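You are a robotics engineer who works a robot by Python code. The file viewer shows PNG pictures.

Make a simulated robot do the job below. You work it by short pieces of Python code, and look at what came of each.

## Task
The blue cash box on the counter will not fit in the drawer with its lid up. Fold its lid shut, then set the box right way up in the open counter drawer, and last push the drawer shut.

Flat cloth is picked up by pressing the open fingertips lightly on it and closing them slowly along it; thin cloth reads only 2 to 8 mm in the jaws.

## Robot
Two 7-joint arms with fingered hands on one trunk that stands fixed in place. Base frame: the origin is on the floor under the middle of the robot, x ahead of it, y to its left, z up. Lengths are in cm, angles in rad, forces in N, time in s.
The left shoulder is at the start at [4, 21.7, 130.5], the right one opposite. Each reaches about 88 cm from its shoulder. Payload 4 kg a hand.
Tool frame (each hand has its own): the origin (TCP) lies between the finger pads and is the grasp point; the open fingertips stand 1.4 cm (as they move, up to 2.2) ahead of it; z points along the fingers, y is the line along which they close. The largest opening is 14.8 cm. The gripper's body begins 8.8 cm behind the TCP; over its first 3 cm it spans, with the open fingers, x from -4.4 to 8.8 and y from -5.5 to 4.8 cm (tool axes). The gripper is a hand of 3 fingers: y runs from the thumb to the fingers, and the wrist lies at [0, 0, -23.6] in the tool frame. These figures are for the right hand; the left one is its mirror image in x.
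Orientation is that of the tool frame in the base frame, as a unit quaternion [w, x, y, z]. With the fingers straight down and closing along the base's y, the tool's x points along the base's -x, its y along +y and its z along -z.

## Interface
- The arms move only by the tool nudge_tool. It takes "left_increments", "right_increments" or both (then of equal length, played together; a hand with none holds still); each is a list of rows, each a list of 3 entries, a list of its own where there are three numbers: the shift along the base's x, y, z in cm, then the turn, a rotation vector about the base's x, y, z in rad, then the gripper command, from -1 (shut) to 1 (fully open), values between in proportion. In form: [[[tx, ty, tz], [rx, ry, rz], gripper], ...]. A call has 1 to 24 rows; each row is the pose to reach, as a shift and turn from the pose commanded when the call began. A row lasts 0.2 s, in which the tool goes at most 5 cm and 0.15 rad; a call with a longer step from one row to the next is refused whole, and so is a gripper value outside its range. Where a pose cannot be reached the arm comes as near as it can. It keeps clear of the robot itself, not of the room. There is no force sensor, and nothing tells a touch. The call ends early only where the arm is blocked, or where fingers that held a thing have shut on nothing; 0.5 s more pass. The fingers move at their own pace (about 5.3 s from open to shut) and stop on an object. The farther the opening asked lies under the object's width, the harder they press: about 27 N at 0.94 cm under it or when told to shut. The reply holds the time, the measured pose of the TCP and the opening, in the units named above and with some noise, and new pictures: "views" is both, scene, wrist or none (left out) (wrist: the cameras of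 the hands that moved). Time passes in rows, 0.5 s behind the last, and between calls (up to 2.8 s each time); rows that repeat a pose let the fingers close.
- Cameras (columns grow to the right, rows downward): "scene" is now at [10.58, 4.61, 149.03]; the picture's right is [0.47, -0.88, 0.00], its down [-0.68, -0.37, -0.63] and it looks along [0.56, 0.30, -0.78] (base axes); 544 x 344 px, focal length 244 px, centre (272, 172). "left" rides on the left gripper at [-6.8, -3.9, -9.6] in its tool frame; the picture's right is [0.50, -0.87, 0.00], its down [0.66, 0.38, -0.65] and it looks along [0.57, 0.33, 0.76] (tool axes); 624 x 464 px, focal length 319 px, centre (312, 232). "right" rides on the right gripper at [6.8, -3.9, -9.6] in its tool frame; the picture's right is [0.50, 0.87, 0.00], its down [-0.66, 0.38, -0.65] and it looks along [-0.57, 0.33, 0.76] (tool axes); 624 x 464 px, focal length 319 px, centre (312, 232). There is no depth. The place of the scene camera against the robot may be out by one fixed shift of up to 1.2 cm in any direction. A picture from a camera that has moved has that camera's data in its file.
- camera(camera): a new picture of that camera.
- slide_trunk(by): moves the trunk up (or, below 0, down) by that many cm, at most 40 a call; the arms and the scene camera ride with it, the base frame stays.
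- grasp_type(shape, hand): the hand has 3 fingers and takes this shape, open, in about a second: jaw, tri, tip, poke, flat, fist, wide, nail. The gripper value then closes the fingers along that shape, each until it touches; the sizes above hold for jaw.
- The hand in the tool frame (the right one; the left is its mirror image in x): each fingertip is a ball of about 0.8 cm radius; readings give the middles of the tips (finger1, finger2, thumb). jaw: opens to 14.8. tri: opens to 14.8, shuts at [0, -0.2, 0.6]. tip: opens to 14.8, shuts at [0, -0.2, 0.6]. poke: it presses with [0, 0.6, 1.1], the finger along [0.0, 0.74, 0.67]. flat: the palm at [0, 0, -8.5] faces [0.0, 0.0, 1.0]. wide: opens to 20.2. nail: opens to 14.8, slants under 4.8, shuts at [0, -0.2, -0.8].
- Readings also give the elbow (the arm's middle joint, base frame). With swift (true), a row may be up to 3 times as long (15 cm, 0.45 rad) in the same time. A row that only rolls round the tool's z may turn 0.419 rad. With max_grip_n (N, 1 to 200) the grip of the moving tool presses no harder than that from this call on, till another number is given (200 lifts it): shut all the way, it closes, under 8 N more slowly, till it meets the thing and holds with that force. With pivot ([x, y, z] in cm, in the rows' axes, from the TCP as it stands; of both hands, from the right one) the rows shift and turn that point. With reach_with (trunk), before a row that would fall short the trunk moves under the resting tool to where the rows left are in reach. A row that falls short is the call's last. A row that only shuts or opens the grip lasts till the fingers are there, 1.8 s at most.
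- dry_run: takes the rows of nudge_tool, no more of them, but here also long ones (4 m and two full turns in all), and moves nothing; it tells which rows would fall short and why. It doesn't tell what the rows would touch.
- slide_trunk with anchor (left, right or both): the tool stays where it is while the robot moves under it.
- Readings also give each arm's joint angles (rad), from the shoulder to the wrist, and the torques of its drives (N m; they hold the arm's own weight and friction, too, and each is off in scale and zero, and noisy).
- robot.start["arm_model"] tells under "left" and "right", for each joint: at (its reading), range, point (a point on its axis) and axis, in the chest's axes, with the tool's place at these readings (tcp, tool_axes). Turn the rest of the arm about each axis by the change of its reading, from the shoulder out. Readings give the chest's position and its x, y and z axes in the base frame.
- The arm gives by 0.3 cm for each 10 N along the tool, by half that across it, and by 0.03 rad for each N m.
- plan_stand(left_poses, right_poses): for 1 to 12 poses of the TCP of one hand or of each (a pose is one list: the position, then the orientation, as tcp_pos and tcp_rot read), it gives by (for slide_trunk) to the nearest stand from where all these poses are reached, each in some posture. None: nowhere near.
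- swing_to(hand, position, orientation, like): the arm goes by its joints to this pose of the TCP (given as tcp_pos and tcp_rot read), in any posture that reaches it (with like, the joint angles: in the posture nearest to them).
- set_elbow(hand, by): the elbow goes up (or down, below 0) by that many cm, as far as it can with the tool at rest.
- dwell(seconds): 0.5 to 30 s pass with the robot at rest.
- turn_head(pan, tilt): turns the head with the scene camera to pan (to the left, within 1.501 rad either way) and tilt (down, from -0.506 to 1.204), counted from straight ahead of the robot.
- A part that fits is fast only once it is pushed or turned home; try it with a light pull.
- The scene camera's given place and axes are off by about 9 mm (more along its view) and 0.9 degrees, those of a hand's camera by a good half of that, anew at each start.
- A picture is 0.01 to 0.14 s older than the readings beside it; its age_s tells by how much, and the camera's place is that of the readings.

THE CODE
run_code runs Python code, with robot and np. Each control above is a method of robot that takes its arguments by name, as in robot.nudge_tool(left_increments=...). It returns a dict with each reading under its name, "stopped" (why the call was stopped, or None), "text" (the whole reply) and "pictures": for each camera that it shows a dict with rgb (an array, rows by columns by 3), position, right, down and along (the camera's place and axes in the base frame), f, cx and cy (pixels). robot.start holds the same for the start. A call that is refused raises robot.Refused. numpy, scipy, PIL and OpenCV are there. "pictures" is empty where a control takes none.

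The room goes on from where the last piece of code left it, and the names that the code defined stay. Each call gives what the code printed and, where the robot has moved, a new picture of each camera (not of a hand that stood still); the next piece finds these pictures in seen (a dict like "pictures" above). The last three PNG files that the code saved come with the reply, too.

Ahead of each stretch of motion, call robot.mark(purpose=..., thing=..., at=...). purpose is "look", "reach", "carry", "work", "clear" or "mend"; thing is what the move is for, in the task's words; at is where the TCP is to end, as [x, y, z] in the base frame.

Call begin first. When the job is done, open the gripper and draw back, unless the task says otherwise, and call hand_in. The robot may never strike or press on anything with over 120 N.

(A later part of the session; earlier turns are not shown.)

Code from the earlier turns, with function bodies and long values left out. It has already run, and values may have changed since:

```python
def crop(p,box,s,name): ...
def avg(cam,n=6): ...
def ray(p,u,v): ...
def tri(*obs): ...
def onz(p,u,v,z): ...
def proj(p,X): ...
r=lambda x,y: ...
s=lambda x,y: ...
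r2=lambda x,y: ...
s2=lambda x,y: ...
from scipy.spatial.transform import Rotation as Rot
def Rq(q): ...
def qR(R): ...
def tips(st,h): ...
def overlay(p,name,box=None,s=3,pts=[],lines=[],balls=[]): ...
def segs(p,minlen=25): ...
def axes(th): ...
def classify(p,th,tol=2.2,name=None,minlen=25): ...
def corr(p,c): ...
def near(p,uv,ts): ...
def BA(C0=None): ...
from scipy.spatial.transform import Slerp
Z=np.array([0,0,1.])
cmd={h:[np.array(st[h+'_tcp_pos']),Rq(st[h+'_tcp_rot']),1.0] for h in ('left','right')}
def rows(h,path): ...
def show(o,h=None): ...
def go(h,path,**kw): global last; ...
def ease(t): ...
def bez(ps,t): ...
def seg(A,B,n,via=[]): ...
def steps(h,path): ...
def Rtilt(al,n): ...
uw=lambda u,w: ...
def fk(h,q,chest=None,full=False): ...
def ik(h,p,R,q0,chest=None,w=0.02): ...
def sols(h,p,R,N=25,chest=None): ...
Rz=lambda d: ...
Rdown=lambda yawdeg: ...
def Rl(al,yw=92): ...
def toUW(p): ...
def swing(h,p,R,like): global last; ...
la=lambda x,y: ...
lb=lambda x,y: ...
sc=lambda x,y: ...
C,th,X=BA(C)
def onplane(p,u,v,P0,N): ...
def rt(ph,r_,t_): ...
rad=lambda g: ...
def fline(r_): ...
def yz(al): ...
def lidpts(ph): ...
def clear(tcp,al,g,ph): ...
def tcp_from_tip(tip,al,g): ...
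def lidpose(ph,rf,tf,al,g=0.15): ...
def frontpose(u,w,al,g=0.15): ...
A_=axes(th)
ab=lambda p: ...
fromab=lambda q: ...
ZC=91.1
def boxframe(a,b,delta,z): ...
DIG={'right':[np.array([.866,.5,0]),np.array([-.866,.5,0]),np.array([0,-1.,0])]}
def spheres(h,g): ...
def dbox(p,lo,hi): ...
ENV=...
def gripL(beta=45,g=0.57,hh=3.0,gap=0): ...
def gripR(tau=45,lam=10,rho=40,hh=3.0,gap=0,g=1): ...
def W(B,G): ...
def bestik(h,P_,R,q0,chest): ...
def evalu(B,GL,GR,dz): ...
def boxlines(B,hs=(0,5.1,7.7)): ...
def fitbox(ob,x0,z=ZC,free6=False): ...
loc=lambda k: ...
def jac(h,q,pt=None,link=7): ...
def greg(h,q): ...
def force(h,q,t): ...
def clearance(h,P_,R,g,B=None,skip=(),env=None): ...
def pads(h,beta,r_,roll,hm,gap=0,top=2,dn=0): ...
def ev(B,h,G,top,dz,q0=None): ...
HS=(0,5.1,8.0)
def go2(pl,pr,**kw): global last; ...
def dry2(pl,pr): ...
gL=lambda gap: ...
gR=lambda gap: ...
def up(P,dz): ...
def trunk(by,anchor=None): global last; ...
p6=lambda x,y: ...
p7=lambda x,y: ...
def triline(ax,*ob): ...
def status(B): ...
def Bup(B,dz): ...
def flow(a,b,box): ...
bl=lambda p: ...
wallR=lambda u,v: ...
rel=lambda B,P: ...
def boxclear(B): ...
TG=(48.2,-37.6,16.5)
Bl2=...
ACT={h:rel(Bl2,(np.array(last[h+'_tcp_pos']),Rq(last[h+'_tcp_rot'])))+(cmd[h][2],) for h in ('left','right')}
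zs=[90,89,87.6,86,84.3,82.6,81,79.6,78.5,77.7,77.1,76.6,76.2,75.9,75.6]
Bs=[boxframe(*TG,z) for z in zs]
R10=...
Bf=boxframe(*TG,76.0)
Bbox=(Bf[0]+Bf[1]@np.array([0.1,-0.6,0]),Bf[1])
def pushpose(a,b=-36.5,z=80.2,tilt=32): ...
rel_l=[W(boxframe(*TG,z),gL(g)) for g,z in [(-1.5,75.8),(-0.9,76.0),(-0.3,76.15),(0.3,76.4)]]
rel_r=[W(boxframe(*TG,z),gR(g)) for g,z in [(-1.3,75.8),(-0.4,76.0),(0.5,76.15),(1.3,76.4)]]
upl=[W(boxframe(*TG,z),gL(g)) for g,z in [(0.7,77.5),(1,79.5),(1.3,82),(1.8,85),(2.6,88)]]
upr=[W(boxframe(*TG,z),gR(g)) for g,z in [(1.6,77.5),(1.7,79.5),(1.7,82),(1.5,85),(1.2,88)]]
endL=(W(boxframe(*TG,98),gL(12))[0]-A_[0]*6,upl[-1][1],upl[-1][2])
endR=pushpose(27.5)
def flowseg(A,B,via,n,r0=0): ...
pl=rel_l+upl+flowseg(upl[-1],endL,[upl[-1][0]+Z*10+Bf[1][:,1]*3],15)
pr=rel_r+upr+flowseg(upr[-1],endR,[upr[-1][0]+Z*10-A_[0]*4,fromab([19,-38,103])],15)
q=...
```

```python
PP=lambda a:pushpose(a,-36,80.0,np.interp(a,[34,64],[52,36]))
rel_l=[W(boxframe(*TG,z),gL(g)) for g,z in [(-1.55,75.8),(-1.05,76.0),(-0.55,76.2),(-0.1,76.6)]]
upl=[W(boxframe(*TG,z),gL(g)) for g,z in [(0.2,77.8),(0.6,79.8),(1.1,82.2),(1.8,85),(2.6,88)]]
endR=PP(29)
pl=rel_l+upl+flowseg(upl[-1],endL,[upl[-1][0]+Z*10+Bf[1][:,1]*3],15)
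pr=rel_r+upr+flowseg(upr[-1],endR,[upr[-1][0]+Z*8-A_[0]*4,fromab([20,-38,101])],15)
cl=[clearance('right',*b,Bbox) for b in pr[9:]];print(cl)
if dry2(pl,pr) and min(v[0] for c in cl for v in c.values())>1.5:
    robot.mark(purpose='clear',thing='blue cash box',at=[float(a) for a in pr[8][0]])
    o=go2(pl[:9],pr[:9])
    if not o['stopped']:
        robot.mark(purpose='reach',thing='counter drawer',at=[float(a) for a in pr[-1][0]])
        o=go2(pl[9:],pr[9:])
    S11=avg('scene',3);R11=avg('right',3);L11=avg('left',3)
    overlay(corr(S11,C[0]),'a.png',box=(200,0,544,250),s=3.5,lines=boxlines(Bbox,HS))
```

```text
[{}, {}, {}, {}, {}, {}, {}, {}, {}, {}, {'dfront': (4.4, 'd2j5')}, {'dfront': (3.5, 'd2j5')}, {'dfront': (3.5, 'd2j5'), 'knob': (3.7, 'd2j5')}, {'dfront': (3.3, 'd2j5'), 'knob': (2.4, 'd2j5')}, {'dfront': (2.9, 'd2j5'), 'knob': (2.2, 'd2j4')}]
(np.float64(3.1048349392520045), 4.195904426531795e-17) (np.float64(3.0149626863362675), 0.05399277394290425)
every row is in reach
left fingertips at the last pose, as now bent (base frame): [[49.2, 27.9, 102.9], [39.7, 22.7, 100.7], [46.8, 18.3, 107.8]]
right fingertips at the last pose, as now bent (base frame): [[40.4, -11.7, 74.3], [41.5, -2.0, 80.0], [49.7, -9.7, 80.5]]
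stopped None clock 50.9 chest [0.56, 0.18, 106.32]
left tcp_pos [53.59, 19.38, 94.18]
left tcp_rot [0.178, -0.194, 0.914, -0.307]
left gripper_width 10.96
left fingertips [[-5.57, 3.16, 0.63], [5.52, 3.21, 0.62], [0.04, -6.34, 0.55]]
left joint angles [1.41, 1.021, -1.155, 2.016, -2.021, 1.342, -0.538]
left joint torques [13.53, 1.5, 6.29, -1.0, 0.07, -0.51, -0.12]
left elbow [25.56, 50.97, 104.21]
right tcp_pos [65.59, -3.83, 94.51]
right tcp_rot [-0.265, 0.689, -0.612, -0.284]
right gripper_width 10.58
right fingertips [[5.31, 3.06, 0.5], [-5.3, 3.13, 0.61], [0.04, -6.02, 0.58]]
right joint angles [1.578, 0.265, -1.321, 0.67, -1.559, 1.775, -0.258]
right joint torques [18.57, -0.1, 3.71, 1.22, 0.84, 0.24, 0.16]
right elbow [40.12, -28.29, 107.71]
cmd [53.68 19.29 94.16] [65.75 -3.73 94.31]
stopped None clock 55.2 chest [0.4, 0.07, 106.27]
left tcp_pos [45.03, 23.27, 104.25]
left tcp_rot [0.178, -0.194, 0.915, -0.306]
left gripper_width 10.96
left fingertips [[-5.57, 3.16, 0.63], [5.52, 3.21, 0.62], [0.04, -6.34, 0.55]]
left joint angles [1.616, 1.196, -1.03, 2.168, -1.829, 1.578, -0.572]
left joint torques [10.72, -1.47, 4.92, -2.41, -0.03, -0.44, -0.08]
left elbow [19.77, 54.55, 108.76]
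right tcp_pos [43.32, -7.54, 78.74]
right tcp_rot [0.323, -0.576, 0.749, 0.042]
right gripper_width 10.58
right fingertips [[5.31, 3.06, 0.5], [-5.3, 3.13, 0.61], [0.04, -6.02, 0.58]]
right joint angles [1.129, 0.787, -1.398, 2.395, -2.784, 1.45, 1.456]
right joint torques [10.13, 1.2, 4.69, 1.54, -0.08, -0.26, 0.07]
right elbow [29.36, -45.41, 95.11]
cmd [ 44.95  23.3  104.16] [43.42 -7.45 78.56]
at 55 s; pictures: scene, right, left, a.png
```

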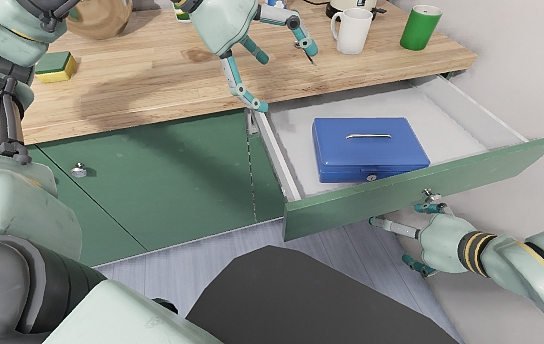

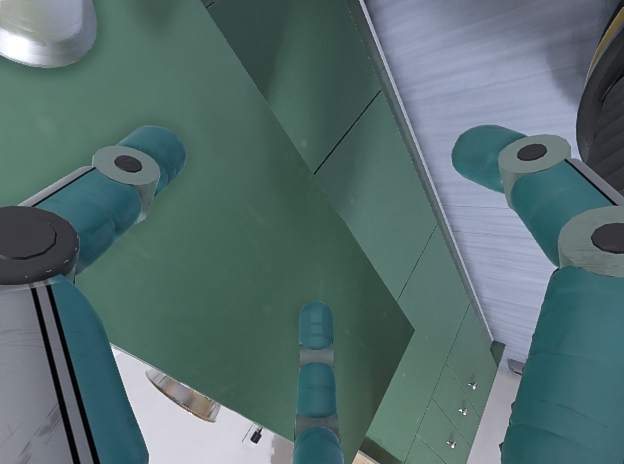

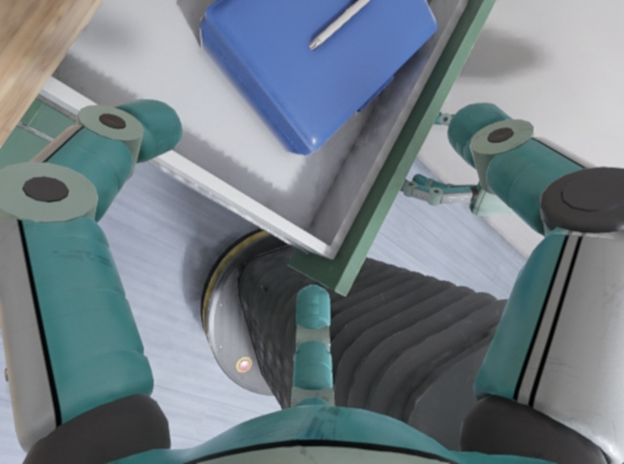

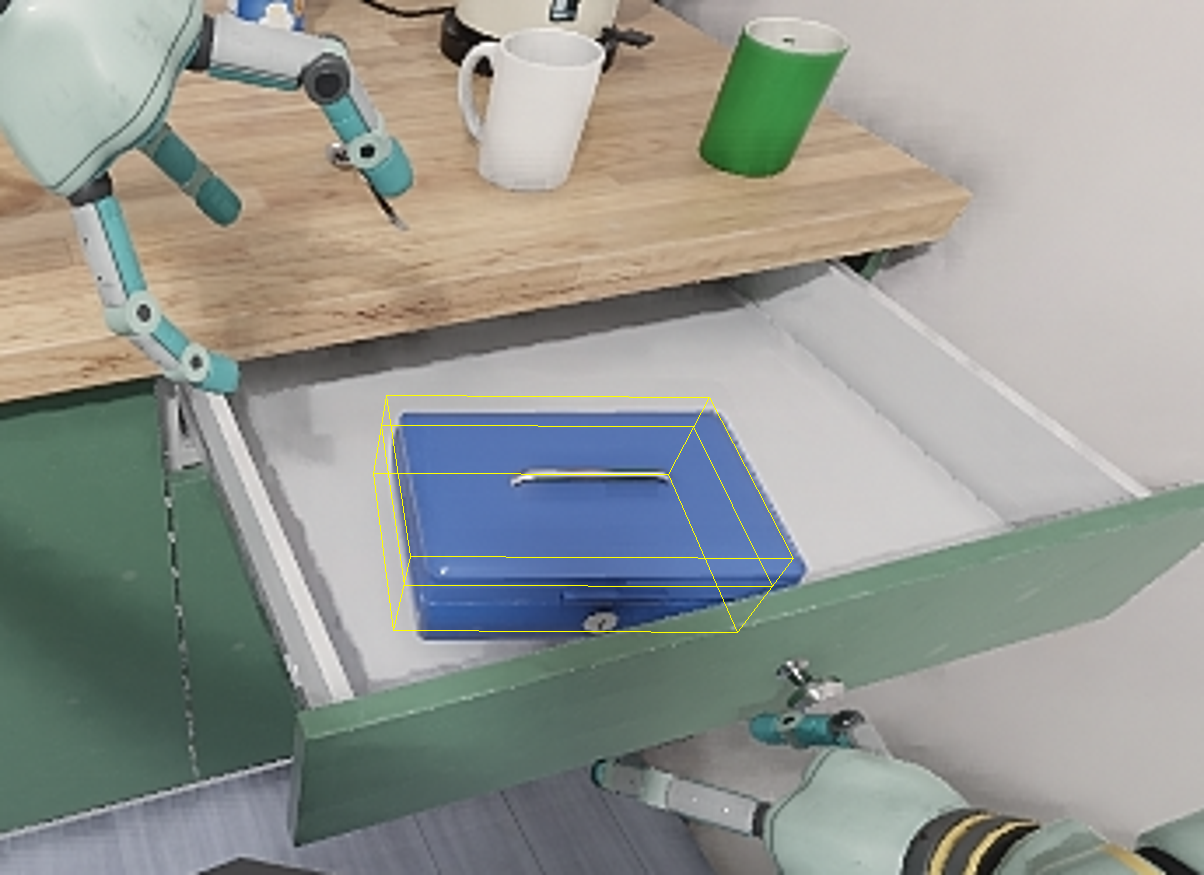

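```python
Rc10=corr(R10,C[1]);Rb=dict(Rc10);Rb['rgb']=(255*(R10['rgb']/255.)**0.6).astype(np.uint8)
overlay(Rb,'a.png',box=(0,40,300,340),s=4,lines=[(fromab([a,-45,z]),fromab([a,-15,z])) for a,z in [(62.6,87.2),(68.3,85)]])
Lc11=corr(L11,C[2]);Sc11=corr(S11,C[0])
print('handle top',ab(tri((Lc11,318,40),(Sc11,200+528/3.5,474/3.5))[0]))
print('front corner',ab(tri((Lc11,345,297),(Sc11,200+304/3.5,738/3.5))[0]))
```

```text
handle top [ 48.06 -34.45  84.63]
front corner [ 31.97 -12.79  86.42]
at 55 s; pictures: a.png
```

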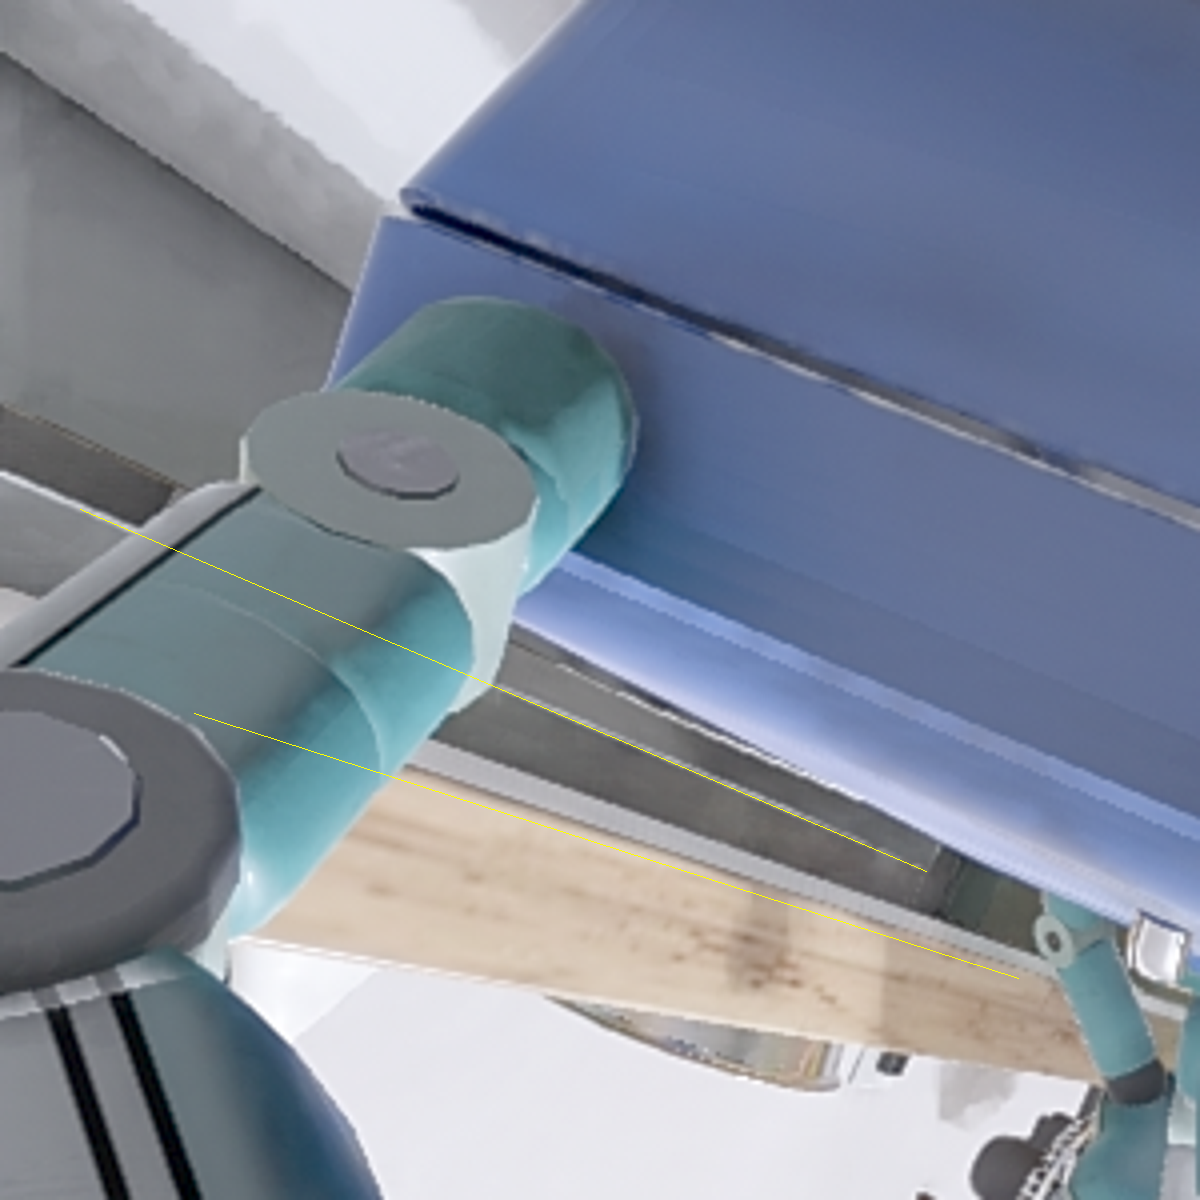

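```python
path=[PP(a) for a in [30,31,32,33.2,34.7,36.5,38.5,40.6,42.7,44.8,46.8,48.7,50.4,51.9,53.3,54.5]]
d=robot.dry_run(right_increments=rows('right',path+[PP(a) for a in (58,62,65,67,68)]))['text'];print(d)
if 'every row' in d:
    robot.mark(purpose='work',thing='counter drawer',at=[float(a) for a in PP(67)[0]])
    o=go('right',path)
    print([ab(t) for t in tips(last,'right')],ab(np.array(last['right_tcp_pos'])-cmd['right'][0]),ab(force('right',last['right_joint angles'],last['right_joint torques'])[:3]))
    L12=avg('left',2);crop(L12,(0,0,624,464),1.5,'a.png')
```

```text
every row is in reach
right fingertips at the last pose, as now bent (base frame): [[68.9, 18.1, 72.6], [69.0, 25.9, 80.1], [76.5, 18.3, 80.1]]
stopped None clock 59.0 chest [0.49, 0.17, 106.47]
right tcp_pos [61.36, 10.63, 78.14]
right tcp_rot [0.409, -0.553, 0.724, 0.054]
right gripper_width 10.86
right fingertips [[5.31, 3.06, 0.5], [-5.3, 3.13, 0.61], [0.03, -6.19, 0.66]]
right joint angles [1.133, 0.236, -1.323, 1.56, -2.726, 1.103, 1.328]
right joint torques [16.68, -3.36, 6.92, 2.48, -0.66, -1.15, 0.1]
right elbow [36.81, -27.32, 91.93]
cmd [61.65 10.83 78.06]
[array([ 47.19, -35.91,  73.2 ]), array([ 53.34, -30.59,  80.02]), array([ 53.36, -41.33,  80.  ])] [-0.35  0.07  0.08] [-5.36 -2.41  3.19]
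at 59 s; pictures: scene, right, a.png
```

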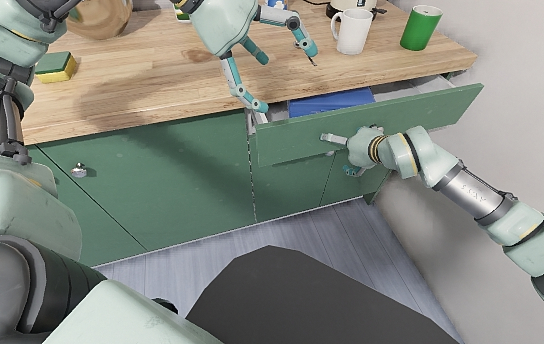

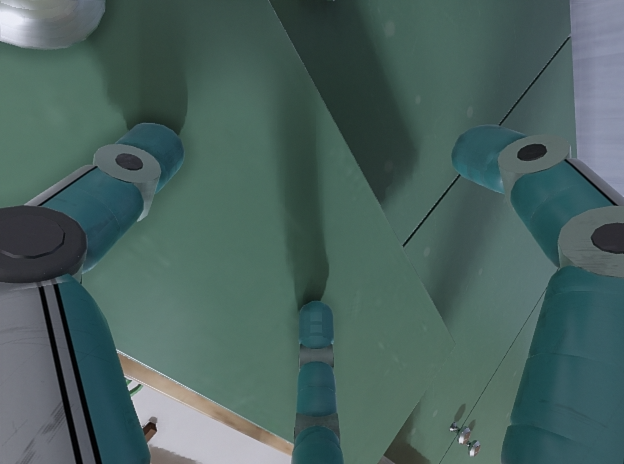

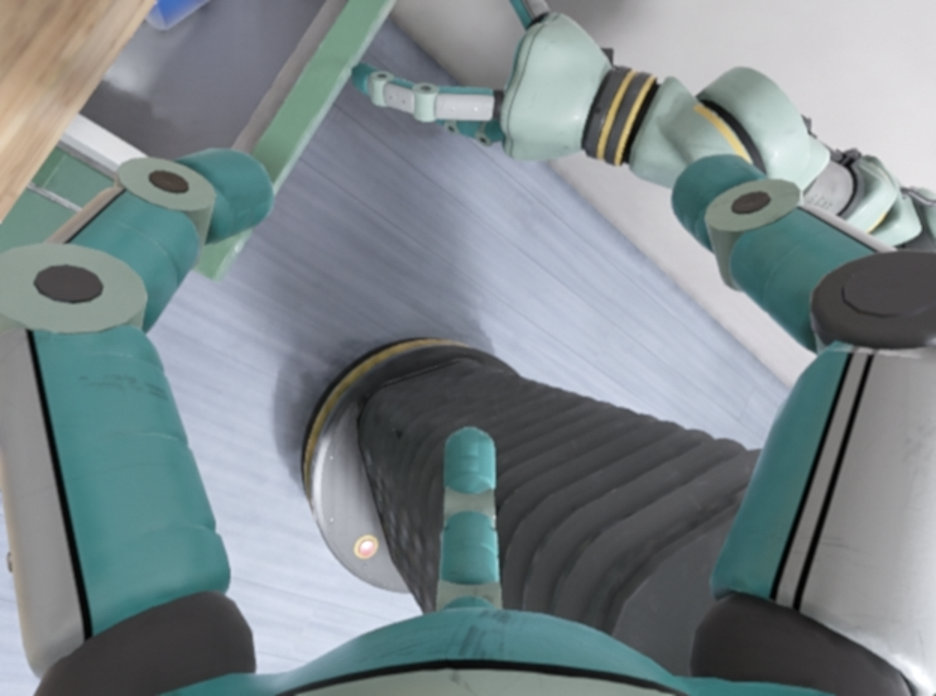

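```python
path=[PP(a) for a in [55.6,57.2,59,60.8,62.4,63.8,64.9,65.7,66.3,66.8,67.2,67.5]]
o=go('right',path)
print([ab(t) for t in tips(last,'right')],ab(np.array(last['right_tcp_pos'])-cmd['right'][0]),ab(force('right',last['right_joint angles'],last['right_joint torques'])[:3]))
S13=avg('scene',3);crop(S13,(200,30,500,230),4,'a.png')
```

```text
stopped None clock 62.0 chest [0.26, 0.02, 106.46]
right tcp_pos [70.62, 19.41, 78.2]
right tcp_rot [0.456, -0.538, 0.707, 0.061]
right gripper_width 10.64
right fingertips [[5.31, 3.06, 0.5], [-5.24, 3.37, 0.5], [0.04, -5.95, 0.5]]
right joint angles [1.168, -0.133, -1.223, 0.827, -2.461, 0.726, 1.04]
right joint torques [18.51, -7.52, 4.12, 3.77, -0.34, -2.1, -0.04]
right elbow [37.12, -14.21, 93.22]
cmd [70.96 20.16 77.84]
[array([ 60.49, -36.25,  72.91]), array([ 65.71, -30.77,  80.27]), array([ 65.69, -41.49,  80.29])] [-0.78 -0.29  0.36] [-16.05  -2.67   7.57]
at 62 s; pictures: scene, right, a.png
```

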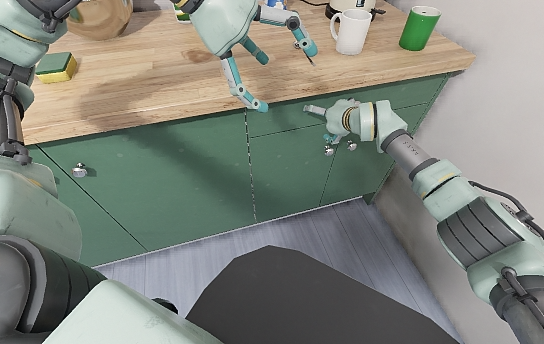

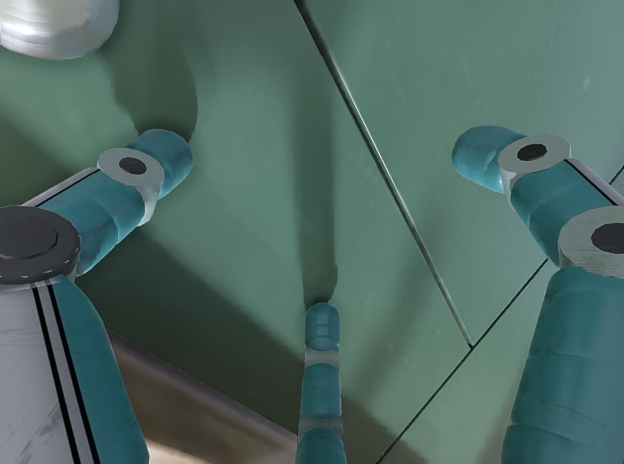

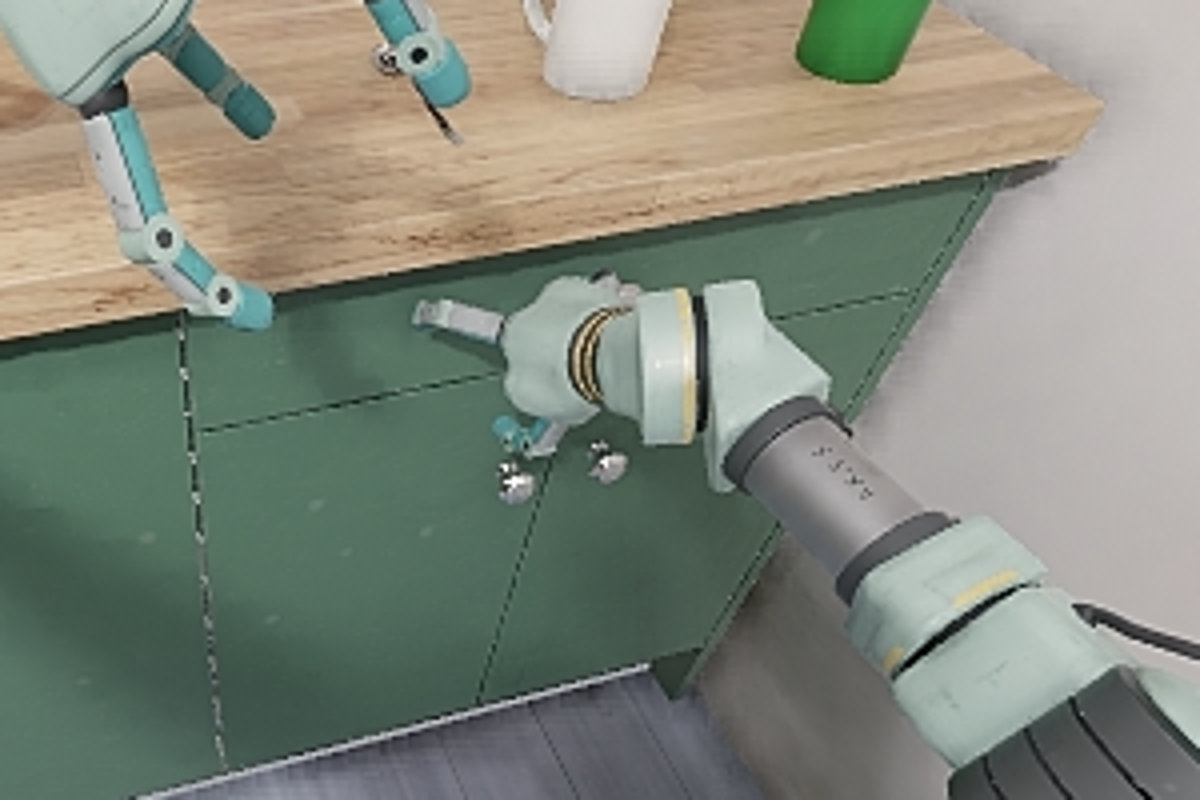

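```python
e=pushpose(50,-36,85,44);N=11
pr=seg(cmd['right'],(e[0],e[1],1.0),N,via=[cmd['right'][0]-A_[0]*11])
g0=cmd['right'][2]
pr=[(p,R,g0 if i<3 else min(1,g0+(1-g0)*(i-2)/7)) for i,(p,R,g) in enumerate(pr)]
pl=[(cmd['left'][0],cmd['left'][1],max(g,cmd['left'][2])) for p,R,g in pr]
print([clearance('right',*p,env={'counter':([62.5,-85,86.8],[125,200,ZC]),'knob':([63.8,-48,78],[66.5,-44.4,81.5])}) for p in pr])
if dry2(pl,pr):
    robot.mark(purpose='clear',thing='counter drawer',at=[float(a) for a in e[0]])
    o=go2(pl,pr)
    S14=avg('scene',3);crop(S14,(0,0,544,344),2.5,'a.png')
```

```text
[{'counter': (2.3, 'd2j2'), 'knob': (1.6, 'd2j4')}, {'counter': (2.9, 'd2j2'), 'knob': (1.8, 'd2j4')}, {'counter': (4.1, 'd2j2'), 'knob': (2.6, 'd2j5')}, {'knob': (3.7, 'd2j5')}, {}, {}, {}, {}, {}, {}, {}]
(np.float64(0.0), 0.0) (np.float64(2.2537728116634206), 0.016784533753213808)
every row is in reach
left fingertips at the last pose, as now bent (base frame): [[49.2, 28.0, 102.9], [39.7, 22.8, 100.6], [46.8, 18.3, 107.8]]
right fingertips at the last pose, as now bent (base frame): [[55.5, 4.7, 78.5], [56.0, 13.1, 85.0], [63.6, 5.6, 85.1]]
stopped None clock 64.7 chest [0.48, 0.29, 106.3]
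left tcp_pos [44.96, 23.28, 104.14]
left tcp_rot [0.178, -0.194, 0.915, -0.306]
left gripper_width 14.76
left fingertips [[-7.06, 4.06, 0.58], [7.08, 4.13, 0.65], [0.08, -8.23, 0.61]]
left joint angles [1.618, 1.196, -1.03, 2.169, -1.829, 1.578, -0.571]
left joint torques [10.86, -0.81, 4.69, -2.48, -0.03, -0.42, -0.06]
left elbow [19.73, 54.72, 108.53]
right tcp_pos [58.2, 7.54, 83.27]
right tcp_rot [0.388, -0.561, 0.73, 0.052]
right gripper_width 14.81
right fingertips [[7.08, 4.18, 0.6], [-7.16, 4.1, 0.63], [-0.02, -8.14, 0.63]]
right joint angles [1.246, 0.34, -1.339, 1.782, -2.679, 1.274, 1.367]
right joint torques [15.3, -1.3, 5.55, 1.54, -0.03, -0.17, 0.08]
right elbow [37.63, -31.23, 95.6]
cmd [ 44.95  23.3  104.16] [58.41  7.58 83.19]
at 65 s; pictures: scene, right, left, a.png
```

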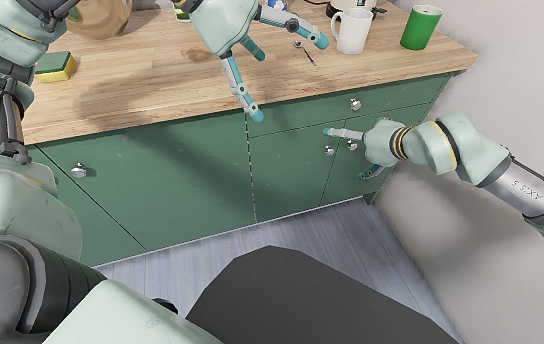

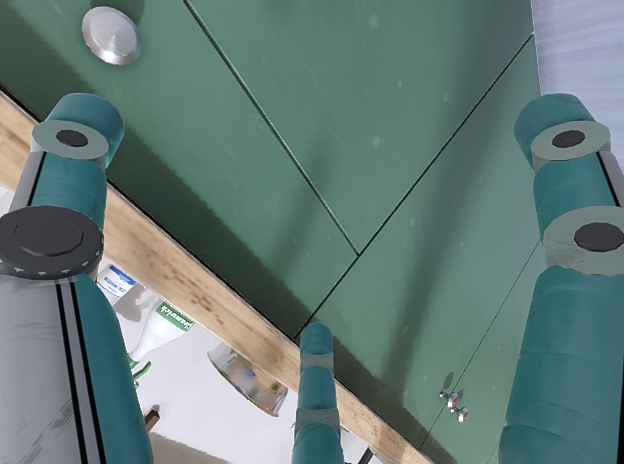

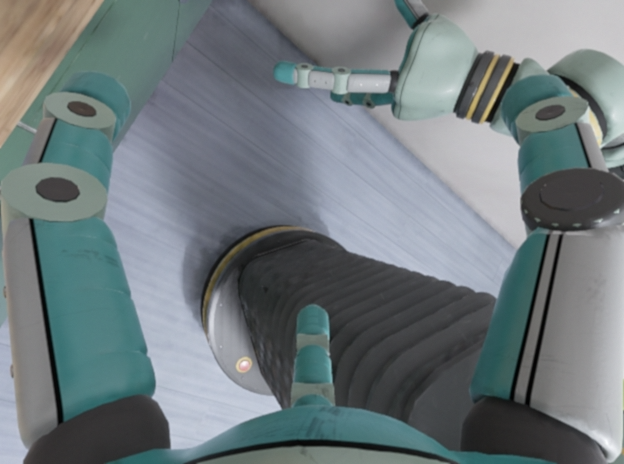

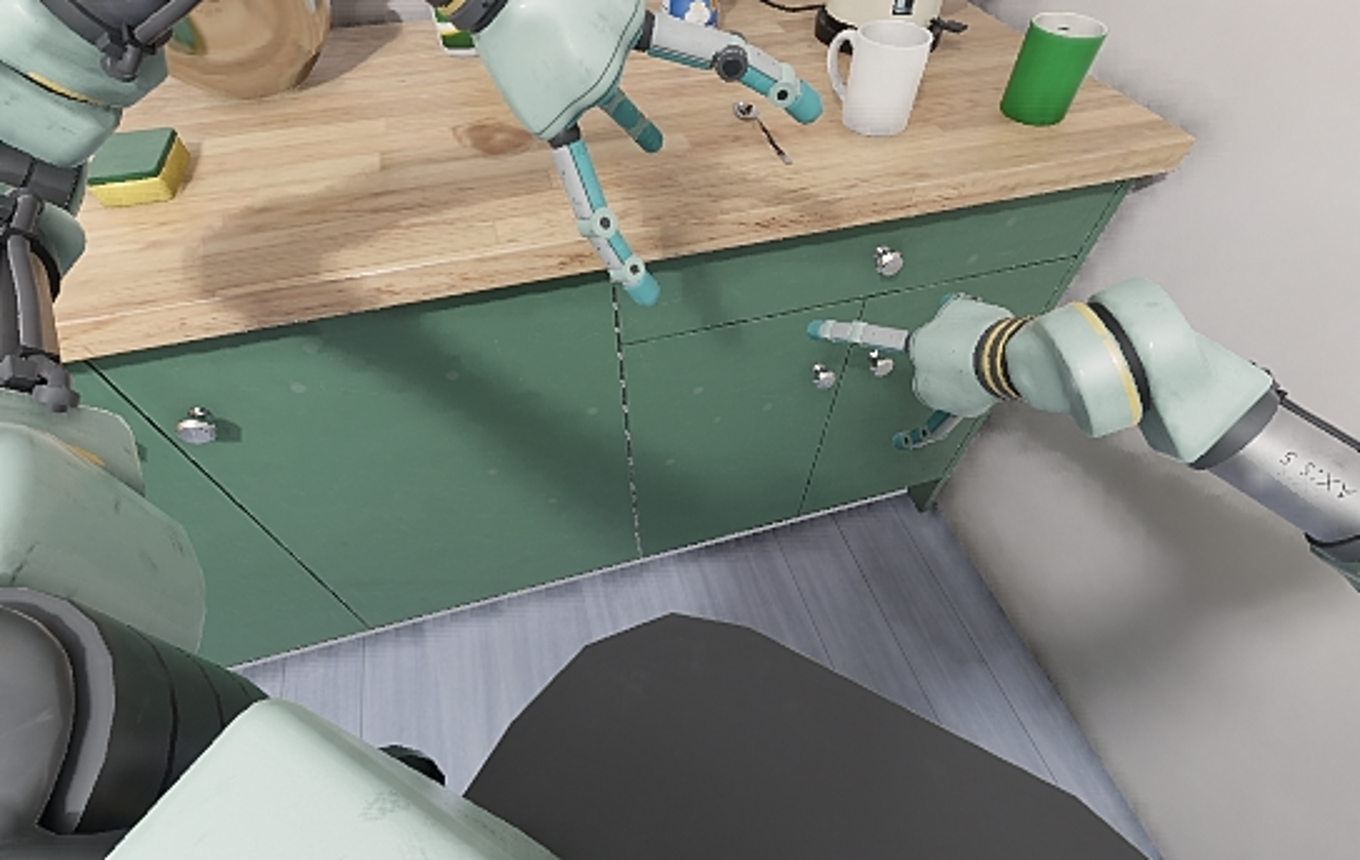

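Request:
hand_in()

```text
Handed in.
```

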